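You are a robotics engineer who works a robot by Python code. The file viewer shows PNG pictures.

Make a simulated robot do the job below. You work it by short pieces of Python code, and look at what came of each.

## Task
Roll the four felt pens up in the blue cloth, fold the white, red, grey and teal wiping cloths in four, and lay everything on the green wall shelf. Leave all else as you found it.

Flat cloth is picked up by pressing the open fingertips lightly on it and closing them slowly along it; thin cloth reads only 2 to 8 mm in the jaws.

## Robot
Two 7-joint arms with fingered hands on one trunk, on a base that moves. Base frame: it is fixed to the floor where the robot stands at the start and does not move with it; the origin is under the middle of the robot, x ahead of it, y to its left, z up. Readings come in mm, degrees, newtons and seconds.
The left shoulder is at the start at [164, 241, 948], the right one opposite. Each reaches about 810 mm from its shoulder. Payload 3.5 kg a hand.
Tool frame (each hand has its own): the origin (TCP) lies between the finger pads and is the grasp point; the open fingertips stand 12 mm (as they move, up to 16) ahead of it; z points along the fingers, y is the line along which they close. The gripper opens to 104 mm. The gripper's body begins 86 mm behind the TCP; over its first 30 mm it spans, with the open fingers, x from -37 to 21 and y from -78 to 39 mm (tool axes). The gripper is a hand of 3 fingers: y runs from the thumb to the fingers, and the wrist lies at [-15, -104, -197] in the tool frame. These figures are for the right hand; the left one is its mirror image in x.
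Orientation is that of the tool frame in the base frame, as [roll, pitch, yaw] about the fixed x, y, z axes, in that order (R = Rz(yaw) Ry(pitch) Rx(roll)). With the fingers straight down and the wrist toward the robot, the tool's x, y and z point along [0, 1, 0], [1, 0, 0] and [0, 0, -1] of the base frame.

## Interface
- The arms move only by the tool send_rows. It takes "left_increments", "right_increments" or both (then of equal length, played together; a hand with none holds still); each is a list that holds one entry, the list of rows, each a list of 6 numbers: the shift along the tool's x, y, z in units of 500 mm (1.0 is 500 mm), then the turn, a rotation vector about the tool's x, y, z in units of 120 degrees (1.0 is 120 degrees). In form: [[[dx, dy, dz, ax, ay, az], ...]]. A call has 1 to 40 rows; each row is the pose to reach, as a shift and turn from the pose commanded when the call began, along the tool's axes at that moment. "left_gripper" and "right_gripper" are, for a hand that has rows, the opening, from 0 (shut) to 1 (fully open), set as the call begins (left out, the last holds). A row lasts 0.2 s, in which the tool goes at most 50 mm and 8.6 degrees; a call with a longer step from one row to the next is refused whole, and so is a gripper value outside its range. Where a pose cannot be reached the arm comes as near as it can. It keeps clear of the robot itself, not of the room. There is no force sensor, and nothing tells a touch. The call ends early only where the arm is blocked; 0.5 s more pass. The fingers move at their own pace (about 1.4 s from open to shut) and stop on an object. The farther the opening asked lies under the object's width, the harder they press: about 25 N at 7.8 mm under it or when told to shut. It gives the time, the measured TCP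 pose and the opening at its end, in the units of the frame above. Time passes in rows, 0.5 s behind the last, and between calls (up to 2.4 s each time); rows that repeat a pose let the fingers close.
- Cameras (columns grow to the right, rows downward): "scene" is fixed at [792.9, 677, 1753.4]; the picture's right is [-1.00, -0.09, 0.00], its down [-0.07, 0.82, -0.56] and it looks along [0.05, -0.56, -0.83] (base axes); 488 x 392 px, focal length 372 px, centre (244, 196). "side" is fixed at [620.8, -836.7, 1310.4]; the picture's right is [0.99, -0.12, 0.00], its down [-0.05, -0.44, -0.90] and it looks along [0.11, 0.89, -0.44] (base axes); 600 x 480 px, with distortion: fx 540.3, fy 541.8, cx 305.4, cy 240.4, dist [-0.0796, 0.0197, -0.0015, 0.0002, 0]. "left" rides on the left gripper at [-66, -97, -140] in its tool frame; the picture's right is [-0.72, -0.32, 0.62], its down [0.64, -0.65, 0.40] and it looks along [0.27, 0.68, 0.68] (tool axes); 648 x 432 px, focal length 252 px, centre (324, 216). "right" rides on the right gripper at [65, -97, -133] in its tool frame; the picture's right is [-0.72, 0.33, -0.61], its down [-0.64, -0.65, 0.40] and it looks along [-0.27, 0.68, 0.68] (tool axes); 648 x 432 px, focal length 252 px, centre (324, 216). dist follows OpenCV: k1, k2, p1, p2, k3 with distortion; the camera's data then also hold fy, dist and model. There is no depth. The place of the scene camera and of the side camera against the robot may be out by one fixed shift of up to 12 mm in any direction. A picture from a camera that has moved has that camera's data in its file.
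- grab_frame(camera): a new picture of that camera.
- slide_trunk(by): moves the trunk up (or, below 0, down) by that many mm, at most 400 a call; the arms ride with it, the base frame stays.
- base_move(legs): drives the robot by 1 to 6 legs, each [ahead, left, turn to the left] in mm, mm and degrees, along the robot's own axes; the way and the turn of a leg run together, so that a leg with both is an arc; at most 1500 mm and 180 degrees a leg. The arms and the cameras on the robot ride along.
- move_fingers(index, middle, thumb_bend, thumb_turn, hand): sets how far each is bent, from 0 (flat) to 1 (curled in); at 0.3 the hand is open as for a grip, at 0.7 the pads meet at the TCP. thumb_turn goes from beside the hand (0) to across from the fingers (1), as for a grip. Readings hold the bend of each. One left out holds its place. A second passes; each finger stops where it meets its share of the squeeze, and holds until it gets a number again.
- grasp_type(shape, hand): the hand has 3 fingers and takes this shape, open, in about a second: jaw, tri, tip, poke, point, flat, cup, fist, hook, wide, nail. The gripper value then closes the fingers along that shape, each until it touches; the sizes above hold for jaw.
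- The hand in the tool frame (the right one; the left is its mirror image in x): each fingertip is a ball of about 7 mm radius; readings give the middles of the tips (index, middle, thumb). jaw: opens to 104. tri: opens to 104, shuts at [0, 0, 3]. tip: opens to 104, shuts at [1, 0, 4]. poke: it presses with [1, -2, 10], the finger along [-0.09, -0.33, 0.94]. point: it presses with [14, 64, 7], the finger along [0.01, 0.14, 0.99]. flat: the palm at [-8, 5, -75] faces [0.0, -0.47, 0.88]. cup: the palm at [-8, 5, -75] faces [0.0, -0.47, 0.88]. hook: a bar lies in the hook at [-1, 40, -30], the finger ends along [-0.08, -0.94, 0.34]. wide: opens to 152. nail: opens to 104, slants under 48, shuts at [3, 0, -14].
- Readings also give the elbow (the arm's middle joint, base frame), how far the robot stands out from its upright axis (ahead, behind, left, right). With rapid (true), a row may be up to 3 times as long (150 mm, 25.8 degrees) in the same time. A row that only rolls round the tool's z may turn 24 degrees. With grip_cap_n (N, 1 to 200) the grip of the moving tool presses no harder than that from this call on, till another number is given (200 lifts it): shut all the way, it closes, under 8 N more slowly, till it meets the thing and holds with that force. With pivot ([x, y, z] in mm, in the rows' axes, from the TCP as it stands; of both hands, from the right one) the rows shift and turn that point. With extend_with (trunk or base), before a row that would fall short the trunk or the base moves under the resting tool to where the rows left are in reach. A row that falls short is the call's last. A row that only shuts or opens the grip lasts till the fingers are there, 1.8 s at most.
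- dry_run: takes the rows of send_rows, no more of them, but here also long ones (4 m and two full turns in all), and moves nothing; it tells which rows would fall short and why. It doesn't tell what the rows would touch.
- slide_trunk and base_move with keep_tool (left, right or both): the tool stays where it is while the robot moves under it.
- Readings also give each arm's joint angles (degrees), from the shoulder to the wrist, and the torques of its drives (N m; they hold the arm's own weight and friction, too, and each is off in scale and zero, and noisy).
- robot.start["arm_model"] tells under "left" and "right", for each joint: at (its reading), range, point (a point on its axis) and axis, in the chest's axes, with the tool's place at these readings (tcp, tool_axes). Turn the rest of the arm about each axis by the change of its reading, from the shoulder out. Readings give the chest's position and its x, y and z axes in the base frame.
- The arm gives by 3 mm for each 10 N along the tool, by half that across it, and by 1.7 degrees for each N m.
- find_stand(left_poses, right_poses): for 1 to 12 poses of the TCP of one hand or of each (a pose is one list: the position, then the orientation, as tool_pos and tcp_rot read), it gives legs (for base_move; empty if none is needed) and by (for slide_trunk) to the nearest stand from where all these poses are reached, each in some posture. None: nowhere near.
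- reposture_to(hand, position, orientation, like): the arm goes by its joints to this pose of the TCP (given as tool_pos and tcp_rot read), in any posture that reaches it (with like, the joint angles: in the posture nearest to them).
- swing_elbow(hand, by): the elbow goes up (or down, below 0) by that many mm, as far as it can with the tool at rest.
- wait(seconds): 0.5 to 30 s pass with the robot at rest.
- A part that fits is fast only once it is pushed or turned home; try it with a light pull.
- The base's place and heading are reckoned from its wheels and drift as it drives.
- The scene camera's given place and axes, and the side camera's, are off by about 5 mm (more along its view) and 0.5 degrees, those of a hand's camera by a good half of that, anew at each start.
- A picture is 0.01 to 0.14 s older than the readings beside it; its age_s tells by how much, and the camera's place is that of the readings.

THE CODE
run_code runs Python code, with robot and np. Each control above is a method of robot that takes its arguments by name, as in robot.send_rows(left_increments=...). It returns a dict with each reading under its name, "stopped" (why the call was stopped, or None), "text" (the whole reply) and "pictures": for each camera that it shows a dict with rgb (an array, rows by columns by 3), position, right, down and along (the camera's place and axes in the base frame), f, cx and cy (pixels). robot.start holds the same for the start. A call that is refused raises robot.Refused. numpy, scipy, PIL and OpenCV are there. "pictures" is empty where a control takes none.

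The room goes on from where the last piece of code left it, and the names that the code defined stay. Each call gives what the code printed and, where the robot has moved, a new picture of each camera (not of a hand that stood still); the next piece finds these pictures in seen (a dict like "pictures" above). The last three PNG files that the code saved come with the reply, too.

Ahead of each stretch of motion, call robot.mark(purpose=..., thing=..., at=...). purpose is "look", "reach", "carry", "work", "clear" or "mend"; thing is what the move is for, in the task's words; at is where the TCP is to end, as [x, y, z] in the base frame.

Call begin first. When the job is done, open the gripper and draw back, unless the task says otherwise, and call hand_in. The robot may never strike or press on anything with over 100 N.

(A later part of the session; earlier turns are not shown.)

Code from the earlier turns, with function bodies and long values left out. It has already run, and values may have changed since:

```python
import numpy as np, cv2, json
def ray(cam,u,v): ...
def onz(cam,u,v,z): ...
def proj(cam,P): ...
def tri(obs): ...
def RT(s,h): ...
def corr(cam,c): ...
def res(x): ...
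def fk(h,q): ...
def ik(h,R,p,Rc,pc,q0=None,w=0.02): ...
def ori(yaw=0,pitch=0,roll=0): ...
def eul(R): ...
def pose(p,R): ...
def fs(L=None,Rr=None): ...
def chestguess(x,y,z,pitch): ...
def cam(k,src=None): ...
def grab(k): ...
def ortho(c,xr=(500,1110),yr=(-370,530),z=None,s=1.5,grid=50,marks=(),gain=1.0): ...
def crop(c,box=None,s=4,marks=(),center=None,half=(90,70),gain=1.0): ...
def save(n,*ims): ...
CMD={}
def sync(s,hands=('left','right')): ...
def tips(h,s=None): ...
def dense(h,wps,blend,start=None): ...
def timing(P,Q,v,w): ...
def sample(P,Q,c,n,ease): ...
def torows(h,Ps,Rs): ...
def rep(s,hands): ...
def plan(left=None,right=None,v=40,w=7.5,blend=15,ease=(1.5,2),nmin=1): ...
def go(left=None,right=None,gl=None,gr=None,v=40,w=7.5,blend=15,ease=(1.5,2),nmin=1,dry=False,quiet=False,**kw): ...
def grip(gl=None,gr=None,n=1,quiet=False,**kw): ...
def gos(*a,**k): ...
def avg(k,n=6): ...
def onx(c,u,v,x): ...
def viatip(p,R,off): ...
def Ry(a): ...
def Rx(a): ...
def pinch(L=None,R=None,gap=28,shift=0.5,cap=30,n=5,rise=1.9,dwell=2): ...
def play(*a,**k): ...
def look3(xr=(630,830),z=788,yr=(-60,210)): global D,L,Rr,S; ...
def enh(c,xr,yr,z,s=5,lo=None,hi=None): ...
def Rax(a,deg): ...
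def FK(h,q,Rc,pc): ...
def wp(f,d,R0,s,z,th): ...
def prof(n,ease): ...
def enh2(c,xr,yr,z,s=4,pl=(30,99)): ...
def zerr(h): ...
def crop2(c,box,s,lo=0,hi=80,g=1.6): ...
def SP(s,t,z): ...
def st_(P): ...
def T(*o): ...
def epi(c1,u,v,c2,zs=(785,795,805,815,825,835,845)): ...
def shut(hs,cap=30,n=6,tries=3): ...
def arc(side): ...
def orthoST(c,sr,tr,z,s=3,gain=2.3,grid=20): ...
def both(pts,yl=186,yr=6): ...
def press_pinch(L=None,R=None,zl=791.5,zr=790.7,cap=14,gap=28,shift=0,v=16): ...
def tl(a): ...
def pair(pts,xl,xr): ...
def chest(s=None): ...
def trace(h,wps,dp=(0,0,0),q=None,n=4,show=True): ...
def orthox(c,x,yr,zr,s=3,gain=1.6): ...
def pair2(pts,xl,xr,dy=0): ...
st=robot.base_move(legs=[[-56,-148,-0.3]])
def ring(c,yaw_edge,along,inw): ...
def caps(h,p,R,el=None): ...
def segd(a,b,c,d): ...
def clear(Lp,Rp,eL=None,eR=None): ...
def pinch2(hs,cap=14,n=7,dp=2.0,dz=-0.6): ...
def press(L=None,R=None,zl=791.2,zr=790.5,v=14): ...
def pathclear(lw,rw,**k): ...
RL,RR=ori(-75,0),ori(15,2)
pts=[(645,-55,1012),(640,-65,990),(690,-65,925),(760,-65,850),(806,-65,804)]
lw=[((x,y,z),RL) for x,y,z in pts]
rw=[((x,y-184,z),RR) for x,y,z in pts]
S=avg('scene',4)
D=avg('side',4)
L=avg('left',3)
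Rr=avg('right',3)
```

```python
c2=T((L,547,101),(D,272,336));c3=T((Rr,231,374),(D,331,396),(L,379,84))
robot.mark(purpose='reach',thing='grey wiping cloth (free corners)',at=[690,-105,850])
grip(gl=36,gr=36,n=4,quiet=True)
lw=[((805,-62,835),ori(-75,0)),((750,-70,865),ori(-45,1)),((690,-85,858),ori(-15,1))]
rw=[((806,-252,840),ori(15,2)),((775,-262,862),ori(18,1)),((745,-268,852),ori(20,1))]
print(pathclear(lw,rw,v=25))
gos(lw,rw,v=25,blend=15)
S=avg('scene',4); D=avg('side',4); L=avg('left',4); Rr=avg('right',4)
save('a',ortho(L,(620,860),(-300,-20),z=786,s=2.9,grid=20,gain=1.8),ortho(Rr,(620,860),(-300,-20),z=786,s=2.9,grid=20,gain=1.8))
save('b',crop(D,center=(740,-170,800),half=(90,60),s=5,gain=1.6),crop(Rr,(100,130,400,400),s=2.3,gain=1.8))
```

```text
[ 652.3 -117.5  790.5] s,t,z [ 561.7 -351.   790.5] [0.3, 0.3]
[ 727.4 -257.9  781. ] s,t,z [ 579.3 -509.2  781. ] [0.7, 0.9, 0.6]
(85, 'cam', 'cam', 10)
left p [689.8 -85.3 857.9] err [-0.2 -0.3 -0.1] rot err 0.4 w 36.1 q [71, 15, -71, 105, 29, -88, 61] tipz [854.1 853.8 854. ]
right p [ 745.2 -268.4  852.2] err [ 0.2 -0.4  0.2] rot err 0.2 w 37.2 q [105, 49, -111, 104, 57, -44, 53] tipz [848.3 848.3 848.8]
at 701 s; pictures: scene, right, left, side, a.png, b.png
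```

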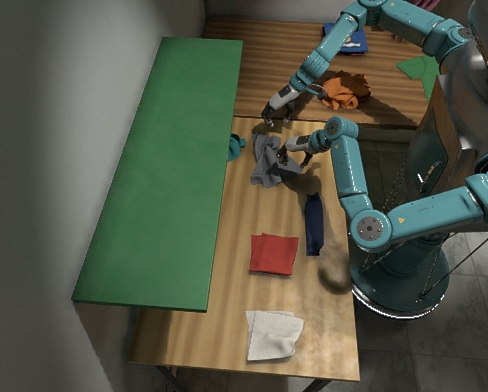

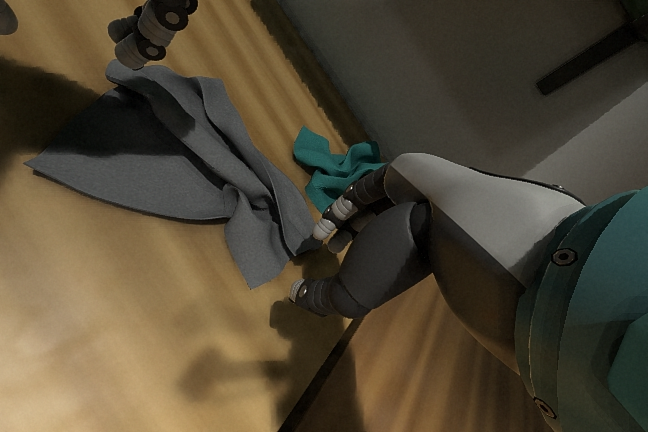

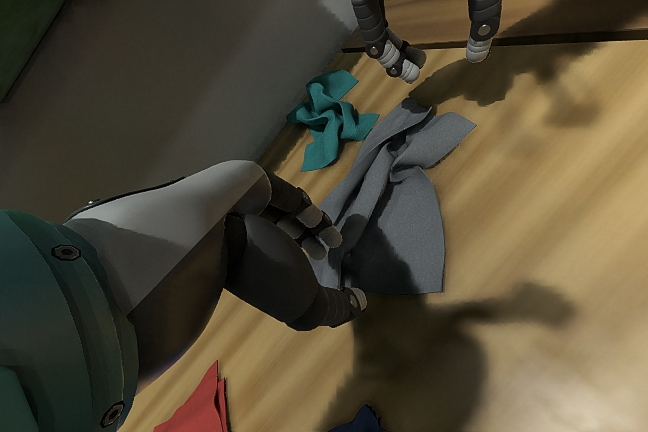

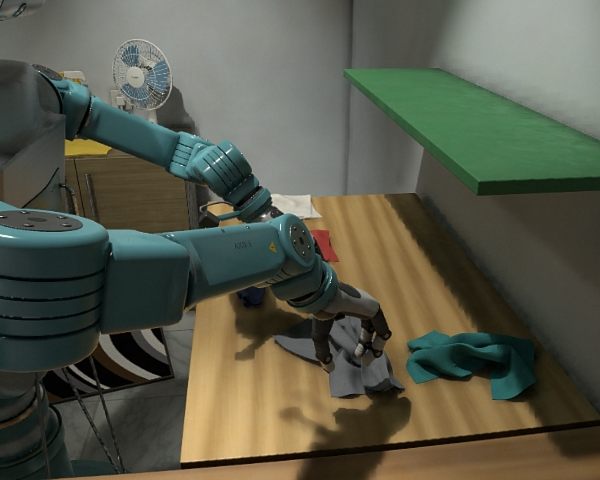

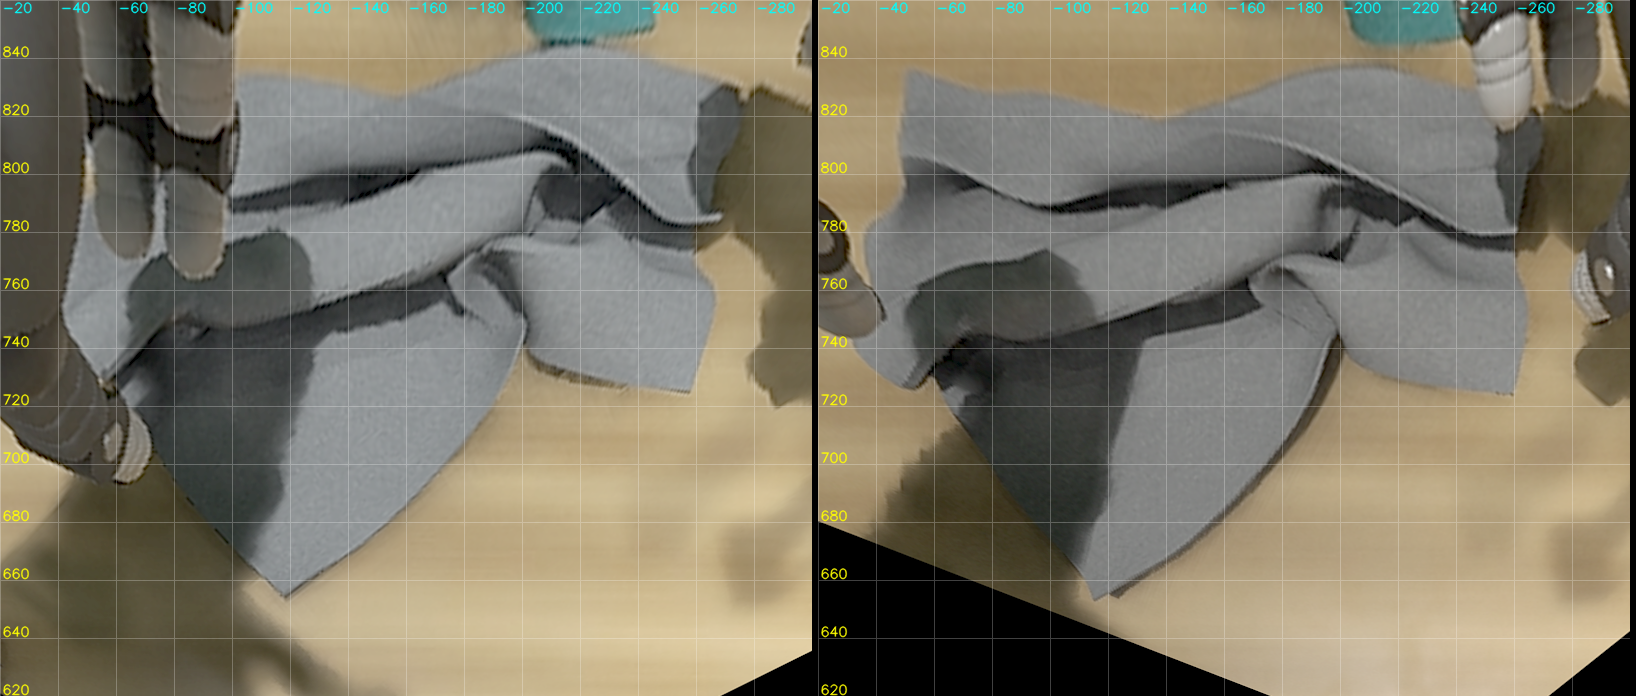

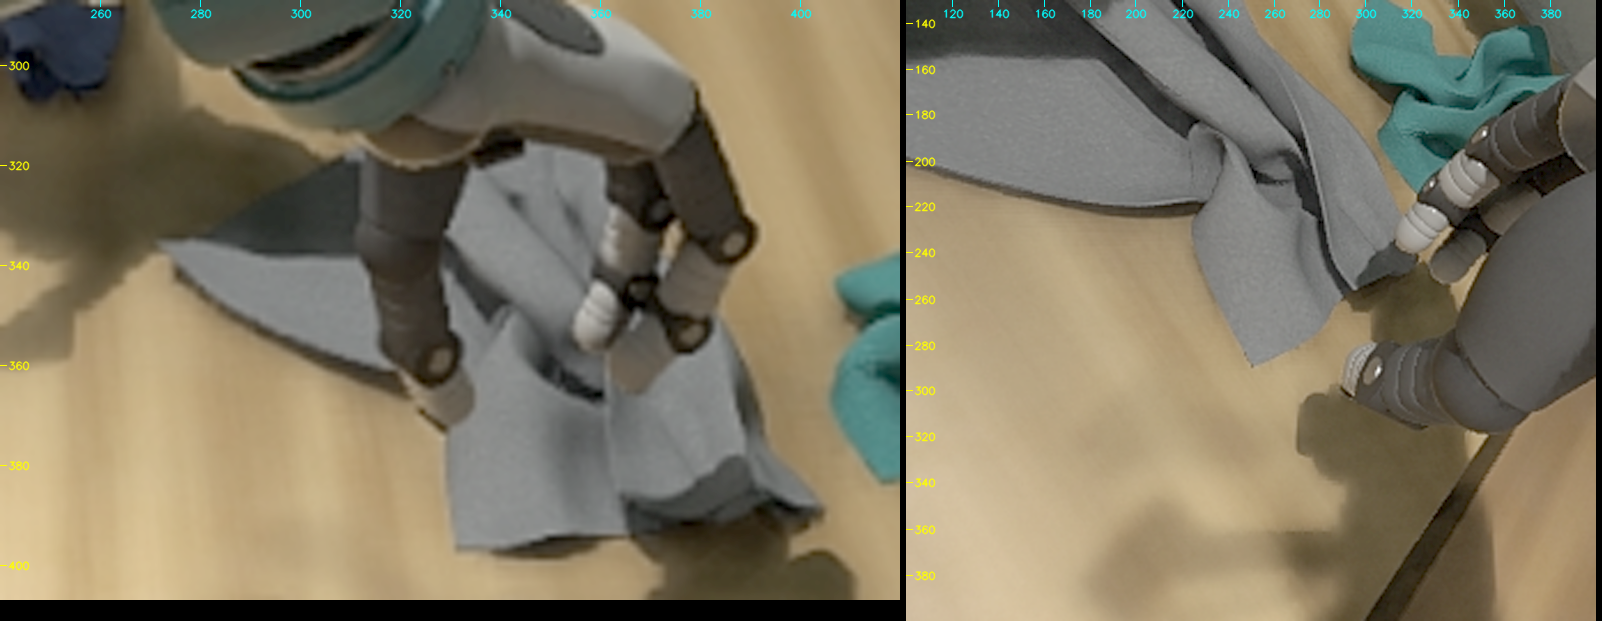

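```python
pl=ring((654,-118),39,34,-15);pr=ring((726,-257),-10,31,14);print(pl,pr)
for yaw in (39,30,20):
    trace('left',[CMD['left'][::-1],((*pl,820),ori(yaw,1)),((*pl,792),ori(yaw,1))])
    print(go([((*pl,820),ori(yaw,1)),((*pl,792),ori(yaw,1))],None,dry=True))
    print(yaw,clear(((*pl,792),ori(yaw,1)),((*pr,792),ori(-10,1))),clear(((*pl,792),ori(yaw,1)),((750,-280,830),ori(25,1))),clear(((*pl,792),ori(yaw,1)),CMD['right'][::-1]))
```

```text
[ 689.9 -108.3] [ 759.  -248.6]
left [ 689.9 -108.3  820. ] q [  94.   -7. -105.   77.   56.  -98.  127.] err 0.0 margin 16 elbow [ 550.  101. 1089.] wrist [ 597. -164. 1015.]
left [ 689.9 -108.3  792. ] q [  88.   -7. -103.   75.   49.  -98.  125.] err 0.0 margin 16 elbow [ 544.  101. 1058.] wrist [ 597. -164.  987.]
dry 10 ok
True
39 (-25, 'cam', 'wrist') (3, 'cam', 'cam') (1, 'wrist', 'cam')
left [ 689.9 -108.3  820. ] q [  93.   -4. -104.   83.   51.  -95.  121.] err 0.0 margin 19 elbow [ 553.  120. 1085.] wrist [ 589. -149. 1015.]
left [ 689.9 -108.3  792. ] q [  87.   -4. -101.   80.   44.  -96.  119.] err 0.0 margin 19 elbow [ 546.  120. 1052.] wrist [ 589. -149.  987.]
dry 8 ok
True
30 (-19, 'cam', 'wrist') (6, 'cam', 'cam') (10, 'cam', 'cam')
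left [ 689.9 -108.3  820. ] q [  92.    0. -102.   88.   45.  -93.  113.] err 0.0 margin 22 elbow [ 554.  141. 1076.] wrist [ 583. -131. 1015.]
left [ 689.9 -108.3  792. ] q [ 85.   0. -99.  86.  38. -93. 110.] err 0.0 margin 22 elbow [ 546.  141. 1043.] wrist [ 583. -131.  987.]
dry 7 ok
True
20 (-6, 'flange', 'cam') (21, 'cam', 'cam') (19, 'cam', 'cam')
at 701 s; pictures: scene, side
```

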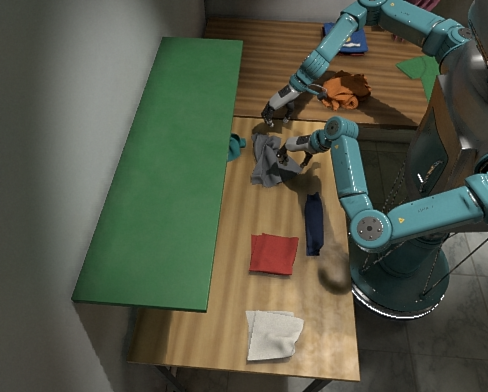

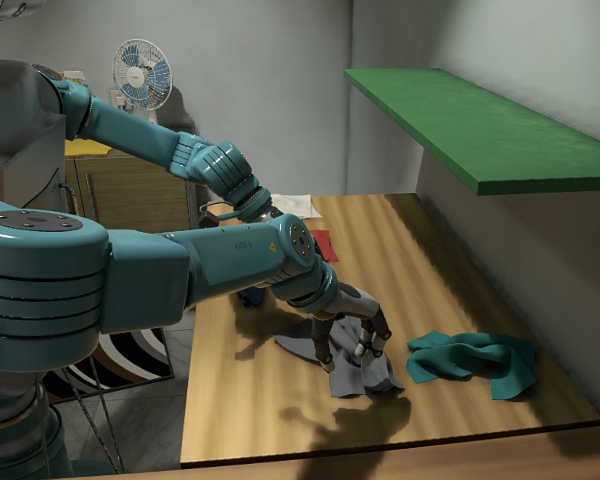

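```python
Rr=avg('right',8);L=avg('left',8);D=avg('side',12)
save('a',crop2(Rr,(210,170,330,300),6.5,0,130,1.3),crop2(L,(375,90,485,190),7.5,0,130,1.3))
save('b',crop2(D,(320,340,410,405),12,0,170,1.3))
```

```text
at 701 s; pictures: a.png, b.png
```

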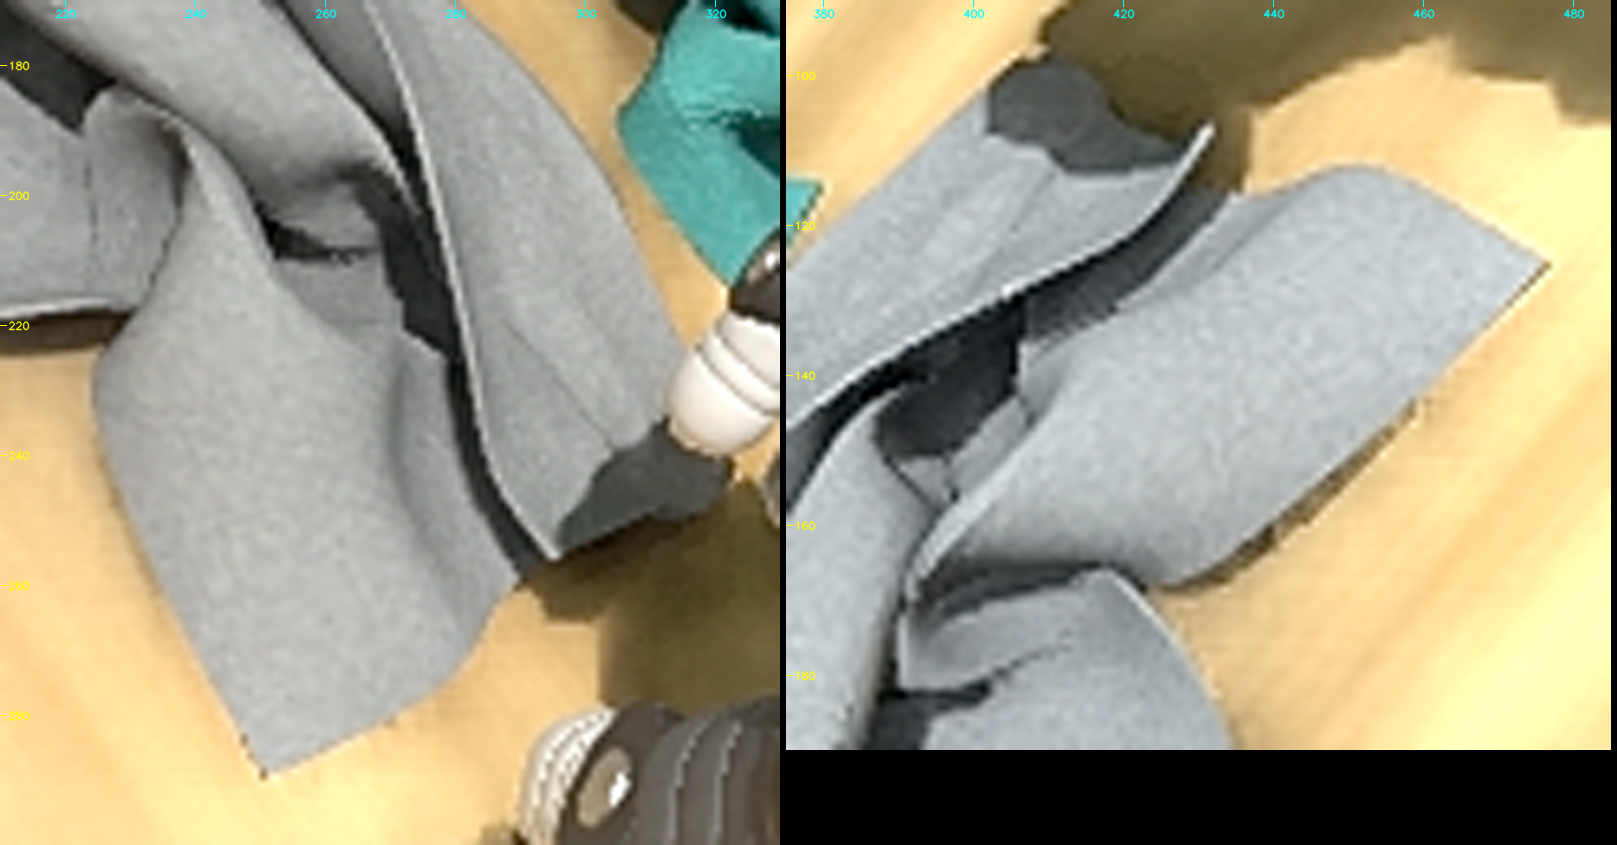

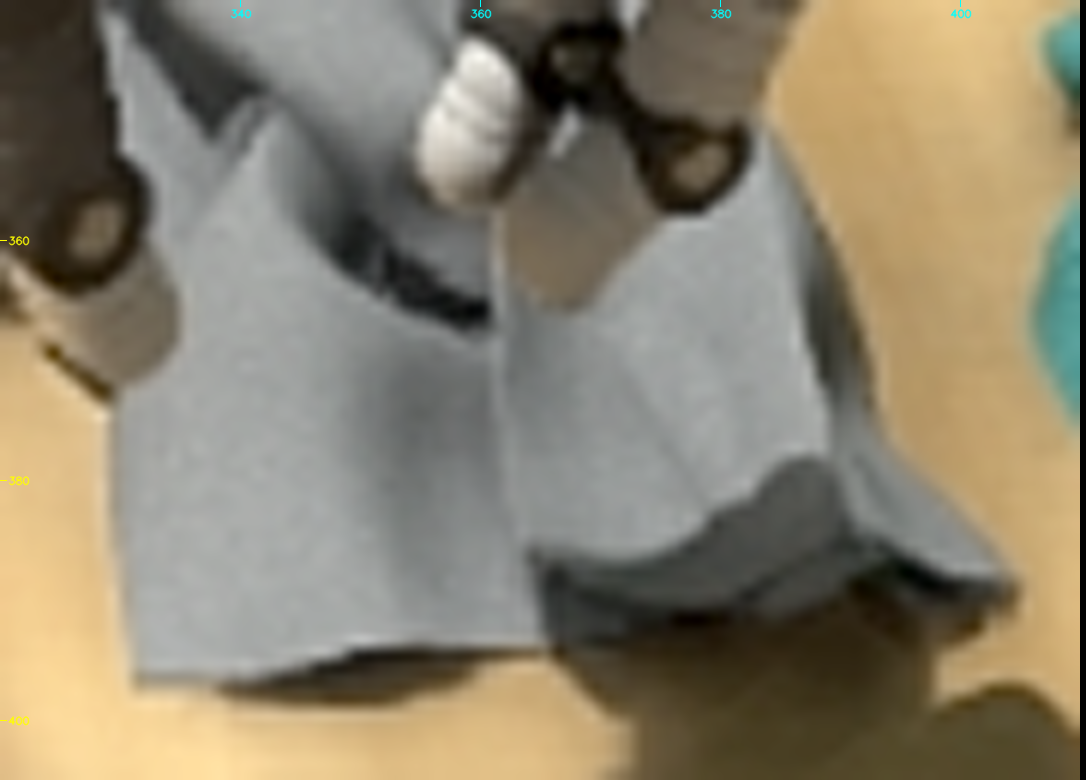

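```python
robot.mark(purpose='reach',thing='grey wiping cloth (right corner)',at=[754,-247,791])
RR=ori(-7,.8);p=(753.5,-247)
print(clear(CMD['left'][::-1],((*p,792),RR)))
gos(None,[((752,-250,822),RR)],gr=29,v=14,w=7,quiet=True)
hs=press(None,(p,RR),zr=790.4);pinch2(hs,dp=1.5)
robot.mark(purpose='work',thing='grey wiping cloth (spread)',at=[745,-275,830])
go(None,[((751,-250,812),RR),((745,-275,832),ori(30,2))],v=10,w=6)
print(st['right_fingertips'])
L=avg('left',4); Rr=avg('right',4)
save('a',ortho(L,(620,860),(-300,-20),z=783,s=2.9,grid=20,gain=1.8),crop(Rr,(130,130,400,400),s=2.6,gain=1.8))
```

```text
(52, 'back', 'cam')
above [np.float64(-0.2)] [26.6]
press [np.float64(2.8)]
[('right', 0.0, np.float64(3.6), [[4.4, 5.7, 5.3], [-11.2, 3.6, 3.4], [-0.2, -6.9, 4.0]])]
right p [ 745.3 -275.8  832.2] err [ 0.3 -0.8  0.2] rot err 0.1 w 0.0 q [106, 49, -117, 101, 64, -32, 38] tipz [827.6 828.9 827.3]
[[2.0, 5.1, 4.8], [-11.2, 3.6, 3.4], [-2.2, -7.4, 4.6]]
at 709 s; pictures: scene, right, side, a.png
```

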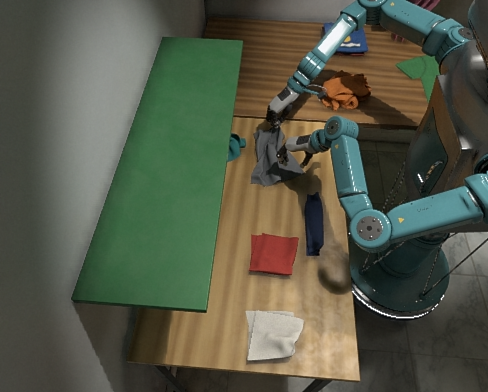

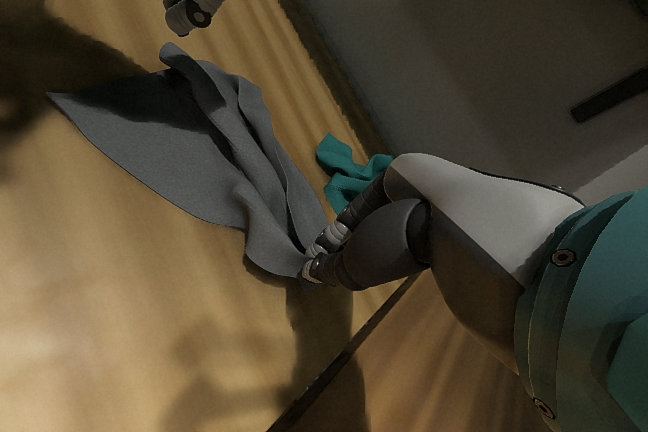

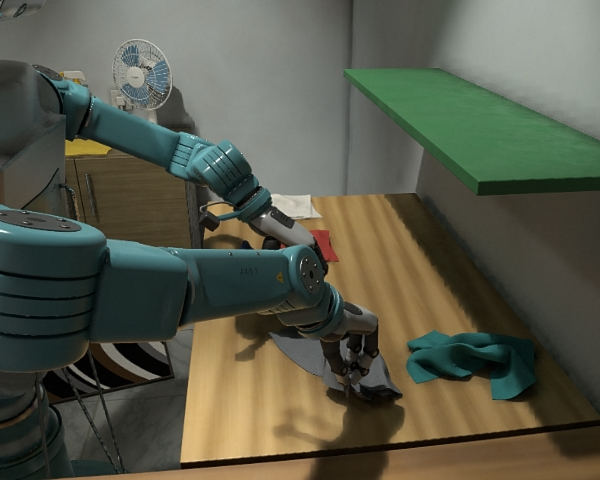

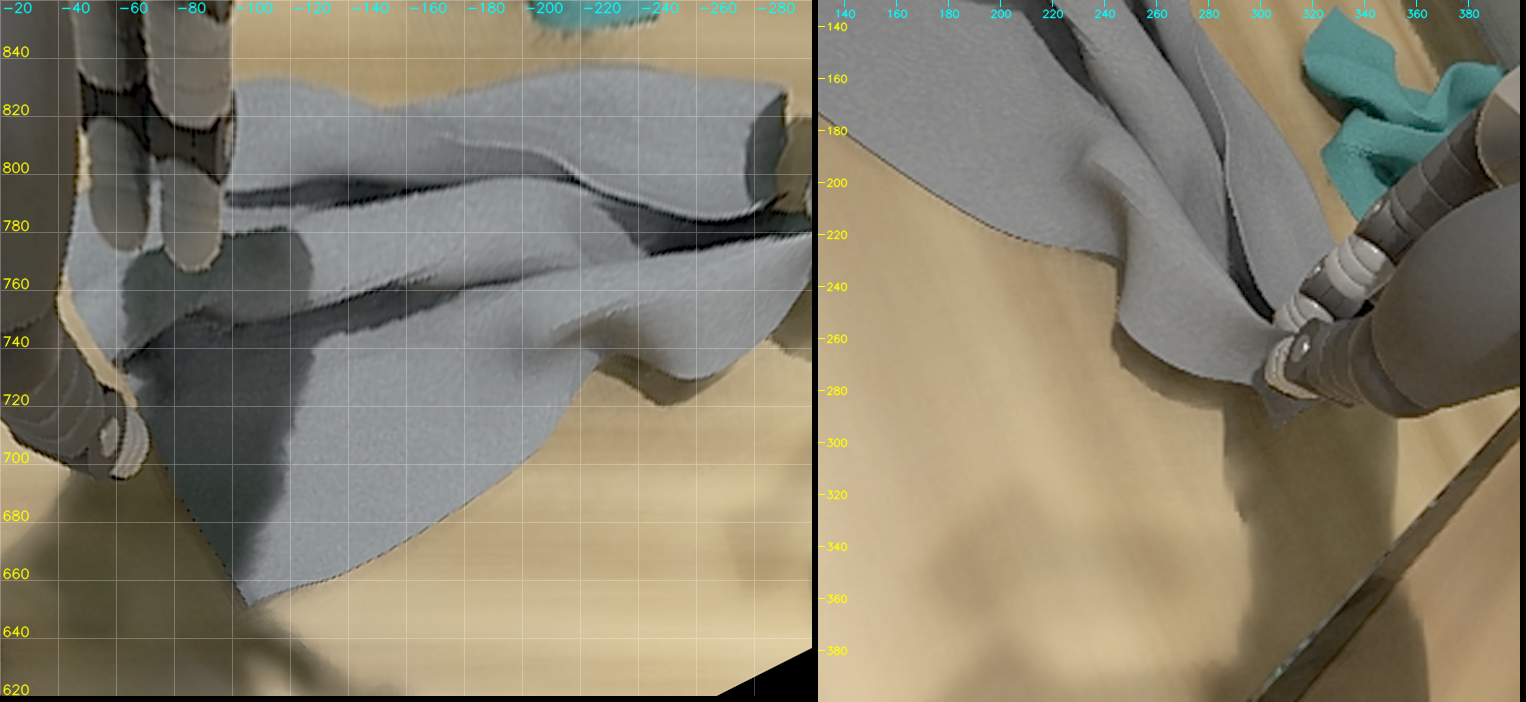

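```python
import inspect
for h in ['left','right']:
    print(h, CMD[h][1].round(1), tips(h))
cl=avg('left',3); cr=avg('right',3); cs=avg('scene',4); cd=avg('side',4)
save('a.png', ortho(cl,(600,860),(-320,20),z=783,s=3,grid=20), ortho(cd,(600,860),(-320,20),z=783,s=3,grid=20))
save('b.png', cl['rgb'], cr['rgb'])
save('c.png', cs['rgb'], cd['rgb'])
```

```text
left [690. -85. 858.] [[712.4 -97.8 854.2]
 [716.7 -81.3 854. ]
 [665.1 -78.5 854.3]]
right [ 745. -275.  832.] [[ 748.9 -271.4  827.6]
 [ 754.1 -283.6  828.9]
 [ 740.1 -281.3  827.3]]
at 709 s; pictures: b.png.png, c.png.png
```

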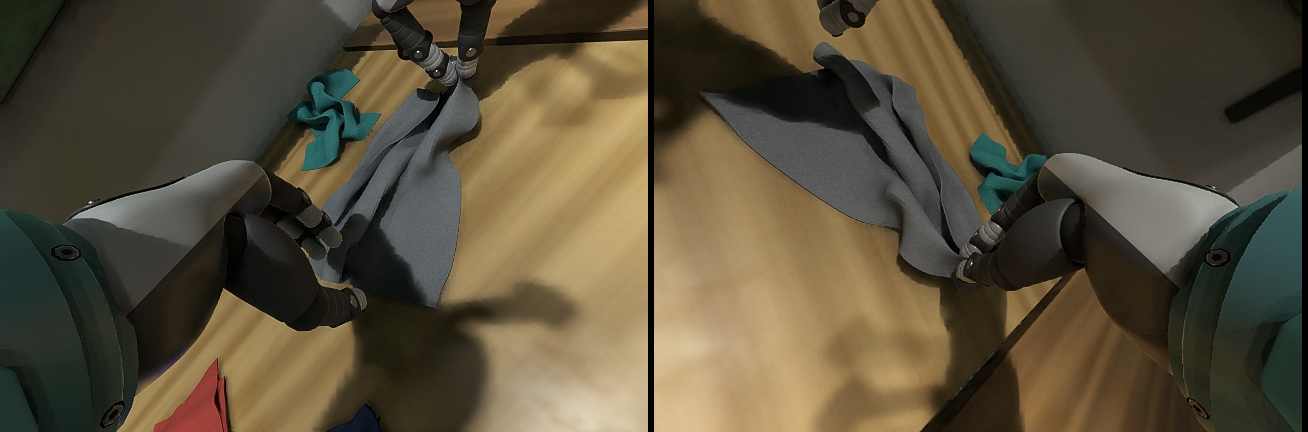

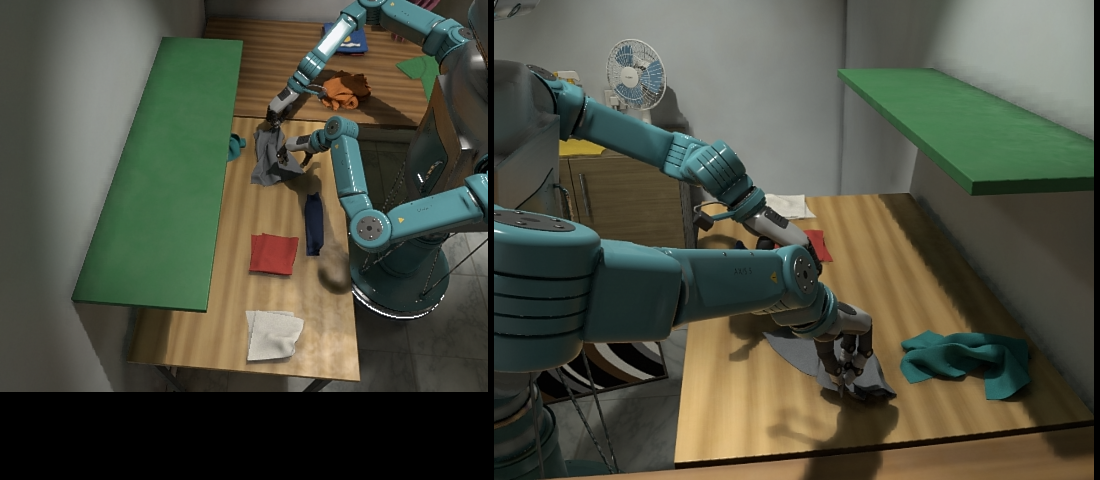

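```python
save('a', ortho(cl,(620,800),(-260,-20),z=783,s=3,grid=20,gain=1.5), ortho(cr,(620,800),(-260,-20),z=783,s=3,grid=20,gain=1.5))
print(T((cl,436,307),(cr,700-654+0,93)))
print(onz(cl,436,307,783), onz(cr,46,93,783))
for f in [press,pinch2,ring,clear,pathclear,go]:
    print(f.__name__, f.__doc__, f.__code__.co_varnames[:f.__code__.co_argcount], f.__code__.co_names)
print(ring((652,-105),31,34,-15))
```

```text
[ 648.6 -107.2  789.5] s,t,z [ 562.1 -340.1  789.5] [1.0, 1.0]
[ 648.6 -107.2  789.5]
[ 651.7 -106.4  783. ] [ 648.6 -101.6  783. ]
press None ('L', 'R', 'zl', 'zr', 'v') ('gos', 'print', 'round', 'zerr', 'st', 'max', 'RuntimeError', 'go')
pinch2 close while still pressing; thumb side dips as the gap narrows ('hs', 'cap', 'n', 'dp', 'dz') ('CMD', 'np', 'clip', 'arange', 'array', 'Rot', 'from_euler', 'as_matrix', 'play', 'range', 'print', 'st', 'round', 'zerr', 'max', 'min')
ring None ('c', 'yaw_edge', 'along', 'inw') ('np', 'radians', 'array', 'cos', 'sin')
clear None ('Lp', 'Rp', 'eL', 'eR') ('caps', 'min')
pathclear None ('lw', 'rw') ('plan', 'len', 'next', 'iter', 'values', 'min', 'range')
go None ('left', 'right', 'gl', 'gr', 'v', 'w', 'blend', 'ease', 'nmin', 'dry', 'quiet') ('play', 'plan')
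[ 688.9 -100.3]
at 709 s; pictures: a.png
```

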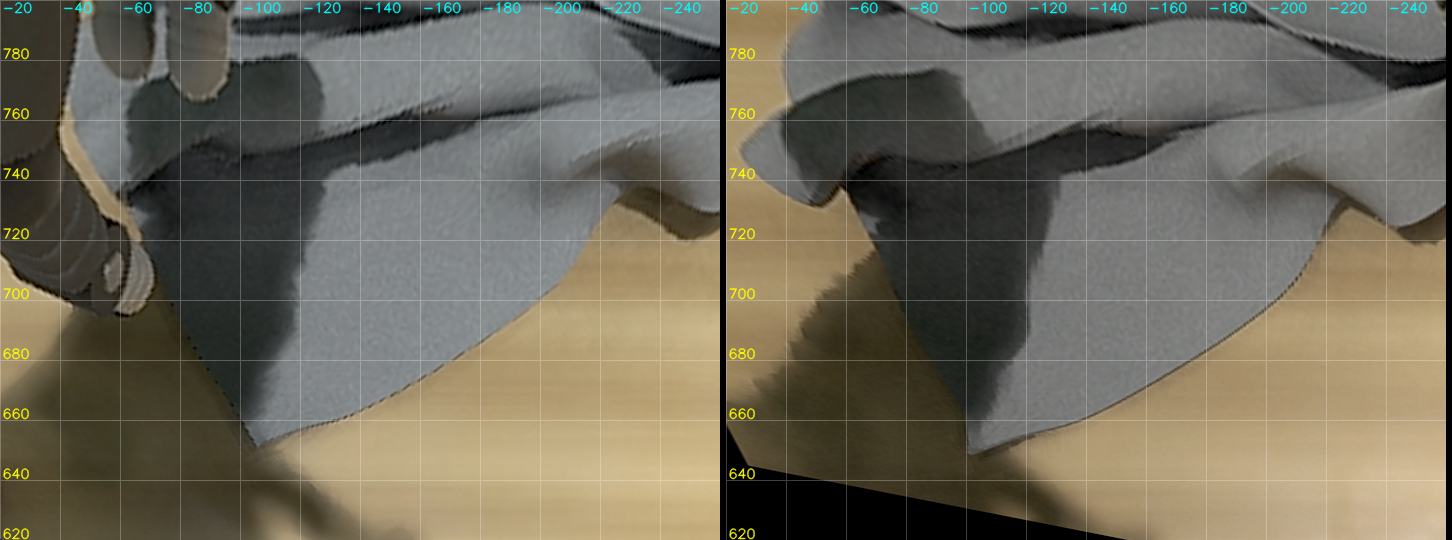

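```python
p=ring((650,-105),27,33,-15); print(p)
for yaw in (15,20,25):
    print(yaw, clear((np.array([*p,792.]),ori(yaw,.8)),CMD['right'][::-1]))
print(clear(CMD['left'][::-1],CMD['right'][::-1]))
trace('left',[((*p,812),ori(22,.8)),((*p,792),ori(22,.8))])
print(st['text'][:1500])
```

```text
[ 686.2 -103.4]
15 (39, 'cam', 'cam')
20 (30, 'cam', 'cam')
25 (22, 'cam', 'cam')
(114, 'cam', 'cam')
left [ 686.2 -103.4  792. ] q [  86.    0. -100.   86.   40.  -94.  113.] err 0.0 margin 21 elbow [ 548.  142. 1047.] wrist [ 581. -129.  988.]
time: 708.6
left_tool_pos: [689.9, -85.4, 858.1]
left_tcp_rot: [178.8, 0.1, 75.2]
left_gripper_width: 36.1
left_shape: jaw
left_bend: [0.57, 0.56, 0.56, 1.0]
left_fingertips: [[-6.2, 24.8, 4.4], [10.8, 24.8, 4.6], [0.3, -25.8, 3.3]]
left_joint angles: [70.7, 15.2, -70.8, 104.7, 28.9, -88.6, 61.4]
left_joint torques: [13.62, -1.63, 6.4, 2.29, -0.53, 0.3, 0.05]
left_elbow: [520.0, 220.0, 988.0]
right_tool_pos: [745.3, -275.8, 832.2]
right_tcp_rot: [177.9, -0.1, 120.0]
right_gripper_width: 0.0
right_shape: jaw
right_bend: [0.68, 0.71, 0.7, 1.0]
right_fingertips: [[2.0, 5.1, 4.8], [-11.2, 3.6, 3.4], [-2.2, -7.4, 4.6]]
right_joint angles: [106.3, 49.2, -117.4, 100.8, 63.8, -31.7, 38.4]
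right_joint torques: [11.97, -0.4, 6.66, 0.25, -0.02, 0.39, -0.01]
right_elbow: [473.0, -525.0, 1137.0]
right joints allow a turn about the tool's z of: [180.0, 0.0]
trunk travel left (down, up): [-229.0, 525.0]
robot x, y, heading: [166.8, -72.5, -0.1]
stands out: [620.0, 240.0, 350.0, 530.0]
chest position: [237.6, -72.4, 1134.4]
chest axes: [[0.9814, -0.0013, -0.192], [0.0013, 1.0, 0.0], [0.192, -0.0003, 0.9814]]
at 709 s; pictures: none, as the robot has not moved
```

```python
robot.mark(purpose='reach',thing='grey cloth, near-left corner',at=[686,-103,791])
RL=ori(20,.8)
gos([((686,-103,815),RL),((686,-103,803),RL)],None,v=30)
cl=avg('left',3); cr=avg('right',3)
print(tips('left'))
save('a', ortho(cl,(620,780),(-200,-20),z=786,s=3,grid=20,gain=1.5,marks=[t for t in tips('left')]), ortho(cr,(620,780),(-200,-20),z=786,s=3,grid=20,gain=1.5))
save('b', cl['rgb'], cr['rgb'])
```

```text
left p [ 685.8 -103.1  802.6] err [-0.2 -0.1 -0.4] rot err 0.3 w 36.1 q [64, 0, -74, 88, 13, -105, 90] tipz [798.5 798.3 799. ]
[[ 711.3 -100.3  798.5]
 [ 705.4  -84.3  798.3]
 [ 661.5 -111.8  799. ]]
at 710 s; pictures: scene, left, side, a.png, b.png
```

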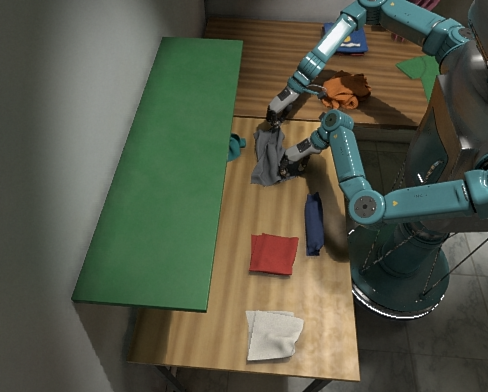

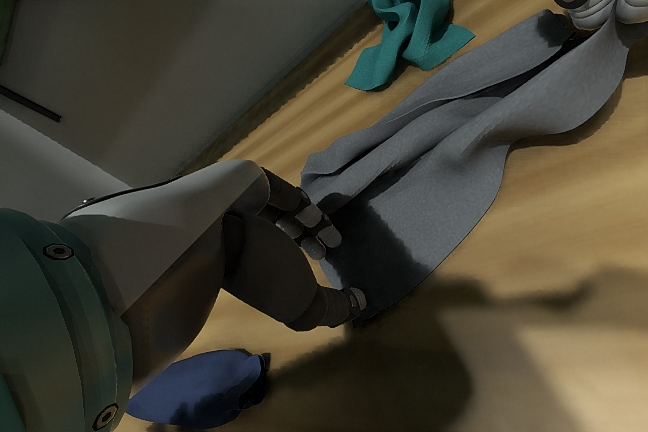

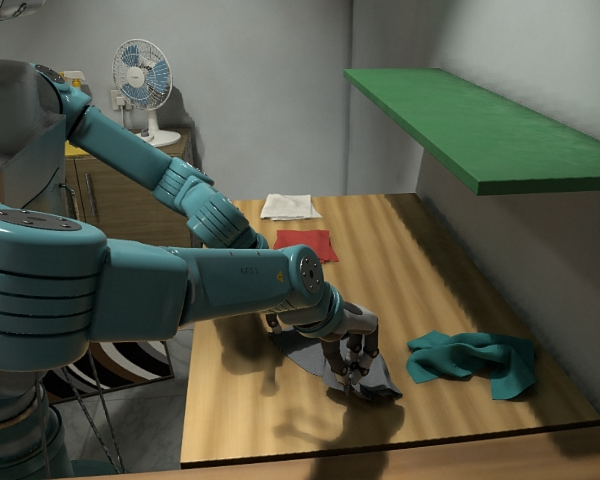

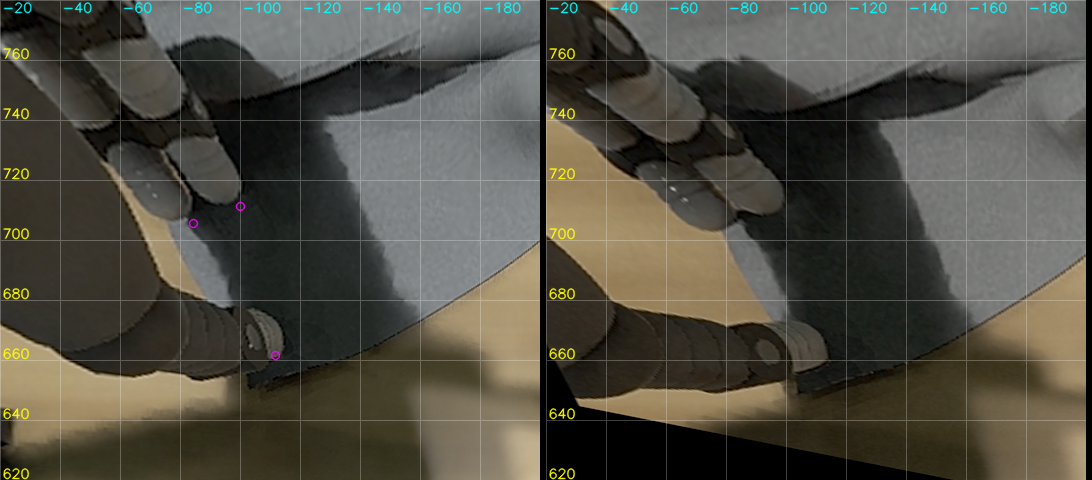

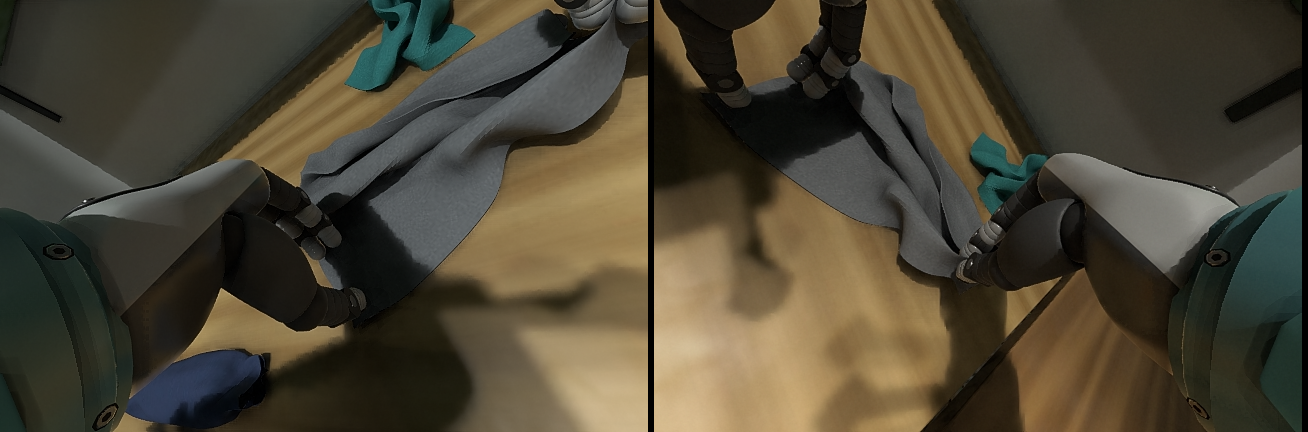

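```python
hs=press(((688,-104),RL),None)
robot.mark(purpose='work',thing='grey cloth, pinch near-left corner',at=[690,-104,820])
pinch2(hs,cap=14,dp=1.5)
gos([((690,-104,822),ori(18,2))],None,v=15)
cl=avg('left',3); cr=avg('right',3)
print(tips('left'), st['left_fingertips'])
save('b', cl['rgb'], cr['rgb'])
save('a', crop(cl,center=(345,270),s=4,gain=1.6), crop(cr,(0,0,220,160),s=4,gain=1.6))
```

```text
above [np.float64(0.3)] [36.1]
press [np.float64(2.2)]
[('left', 0.0, np.float64(3.4), [[-5.4, 6.7, 5.0], [11.1, 1.7, 4.7], [-0.2, -8.9, 3.7]])]
left p [ 689.5 -104.   821.9] err [-0.5  0.  -0.1] rot err 0.3 w 0.0 q [66, 0, -73, 90, 13, -106, 87] tipz [817.6 818.6 818.7]
[[ 694.9 -107.5  817.6]
 [ 688.1  -92.5  818.6]
 [ 681.9 -106.1  818.7]] [[-5.0, 3.9, 4.5], [11.4, 2.1, 3.4], [0.4, -8.0, 2.9]]
Traceback (most recent call last):
  File "code261", line 8, in <module>
    save('a', crop(cl,center=(345,270),s=4,gain=1.6), crop(cr,(0,0,220,160),s=4,gain=1.6))
              ~~~~^^^^^^^^^^^^^^^^^^^^^^^^^^^^^^^^^^
  File "code11", line 33, in crop
    u,v=proj(c,center)[0];u=int(np.clip(u,half[0],w-half[0]));v=int(np.clip(v,half[1],h-half[1]));box=(u-half[0],v-half[1],u+half[0],v+half[1])
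        ~~~~^^^^^^^^^^
  File "code2", line 15, in proj
    P=np.atleast_2d(np.array(P,float))-np.array(cam['position'])
      ~~~~~~~~~~~~~~~~~~~~~~~~~~~~~~~~^~~~~~~~~~~~~~~~~~~~~~~~~~
ValueError: operands could not be broadcast together with shapes (1,2) (3,)
at 715 s; pictures: scene, left, side, b.png
```

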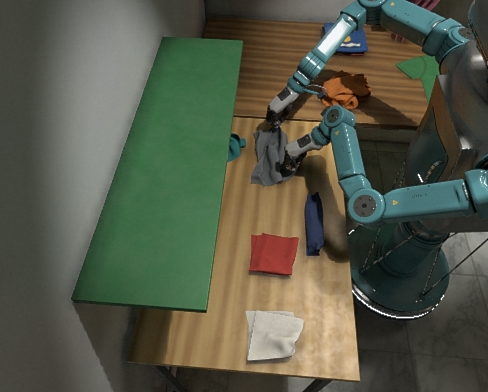

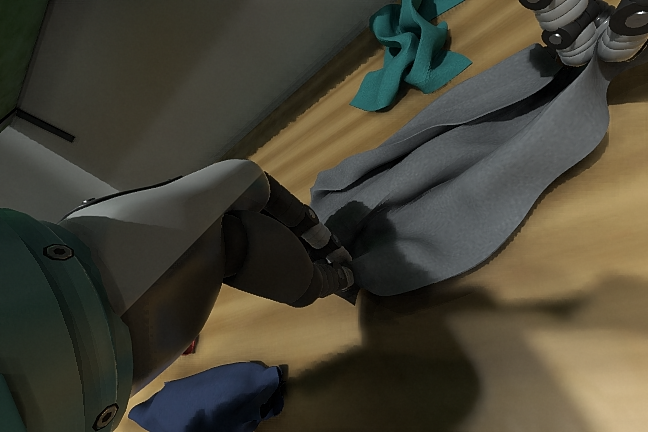

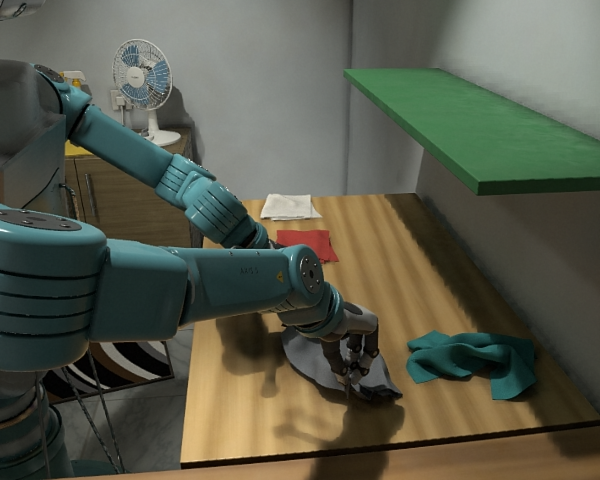

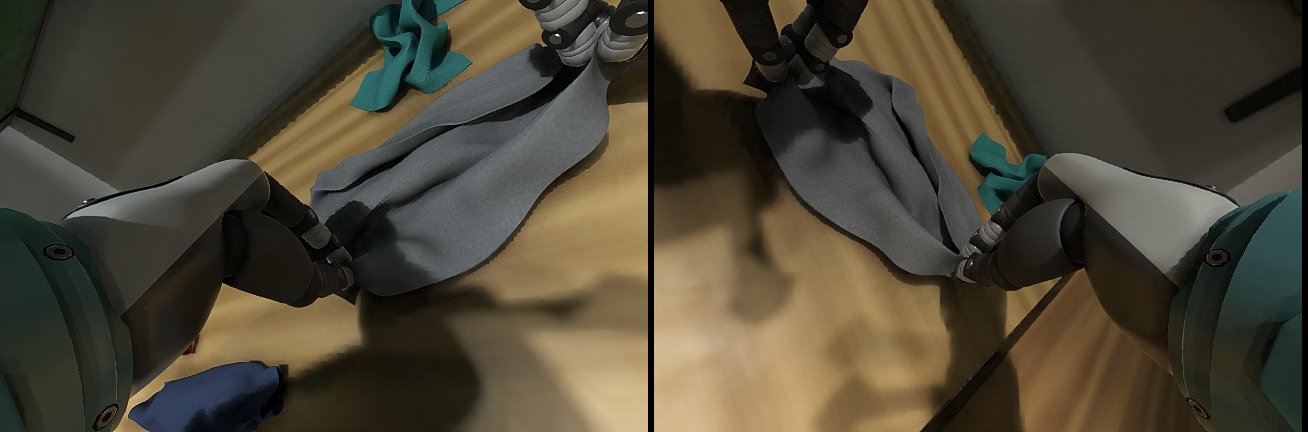

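```python
robot.mark(purpose='work',thing='grey cloth, lift by two corners',at=[692,-35,1025])
lw=[((700,-70,900),ori(10,2)),((696,10,990),ori(3,2)),((692,65,1025),ori(0,2))]
rw=[((725,-255,905),ori(17,2)),((702,-185,992),ori(6,2)),((692,-135,1025),ori(0,2))]
print(pathclear(lw,rw,v=25))
gos(lw,rw,v=25)
cl=avg('left',3); cr=avg('right',3); cs=avg('scene',3); cd=avg('side',3)
print(st['left_fingertips'],st['right_fingertips'])
save('b', cl['rgb'], cr['rgb'])
```

```text
(20, 'cam', 'cam', 10)
left p [ 691.4   64.4 1024.9] err [-0.6 -0.6 -0.1] rot err 0.4 w 0.0 q [94, 37, -64, 119, 56, -101, 70] tipz [1020.6 1021.6 1021.7]
right p [ 692.2 -135.9 1024.8] err [ 0.2 -0.9 -0.2] rot err 0.4 w 0.0 q [125, 27, -100, 112, 71, -80, 88] tipz [1020.2 1021.5 1020. ]
[[-5.0, 3.9, 4.5], [11.4, 2.1, 3.4], [0.4, -8.0, 2.9]] [[2.0, 5.1, 4.8], [-11.2, 3.6, 3.4], [-2.2, -7.4, 4.6]]
at 718 s; pictures: scene, right, left, side, b.png
```

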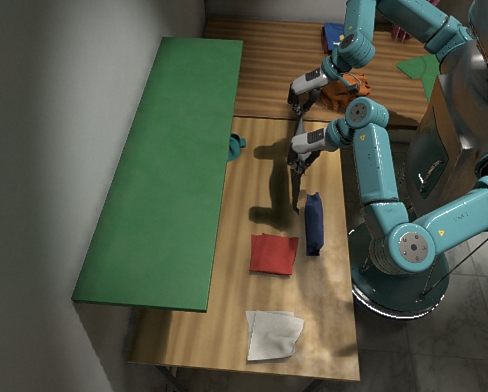

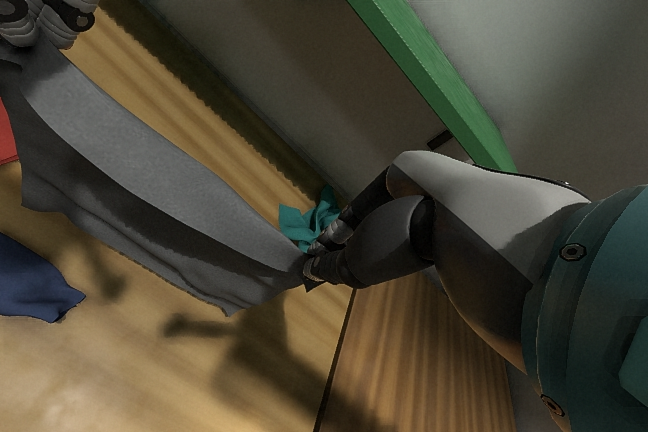

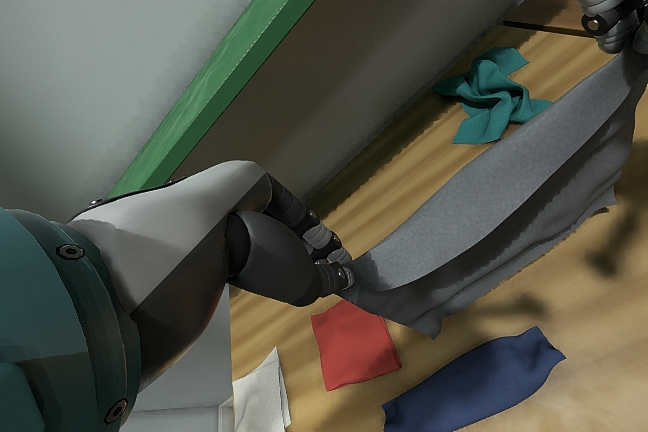

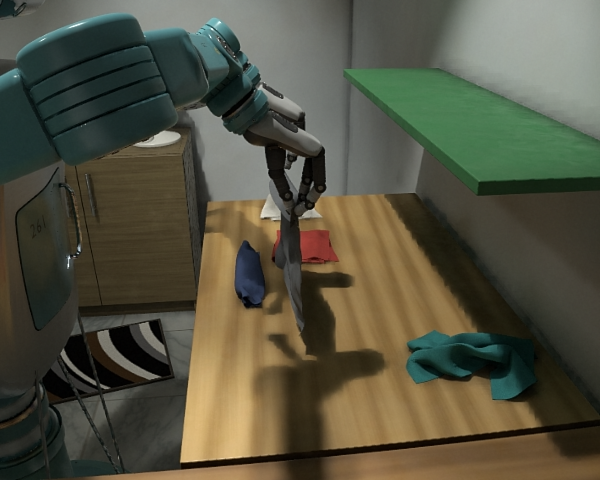

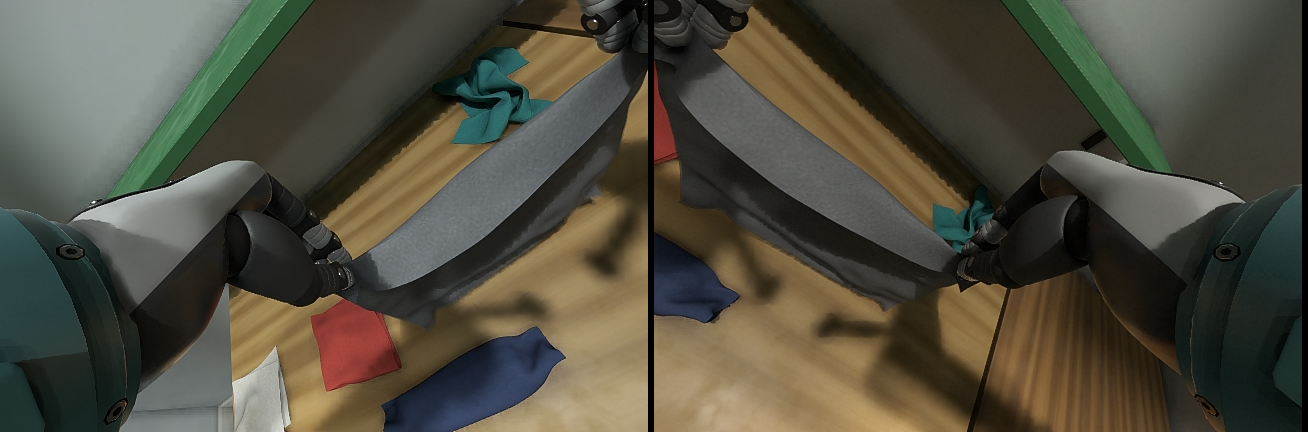

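```python
cl=avg('left',3); cr=avg('right',3); cs=avg('scene',3); cd=avg('side',3)
save('a', crop(cl,(320,20,648,360),s=3,gain=1.5), crop(cr,(0,0,330,340),s=3,gain=1.5))
save('c', orthox(cl,692,(-200,130),(760,1060),s=2.2), orthox(cr,692,(-200,130),(760,1060),s=2.2))
save('b', crop(cd,(230,130,370,380),s=3,gain=1.3), crop(cs,(250,80,350,240),s=4,gain=1.3))
```

```text
at 719 s; pictures: a.png, c.png, b.png
```

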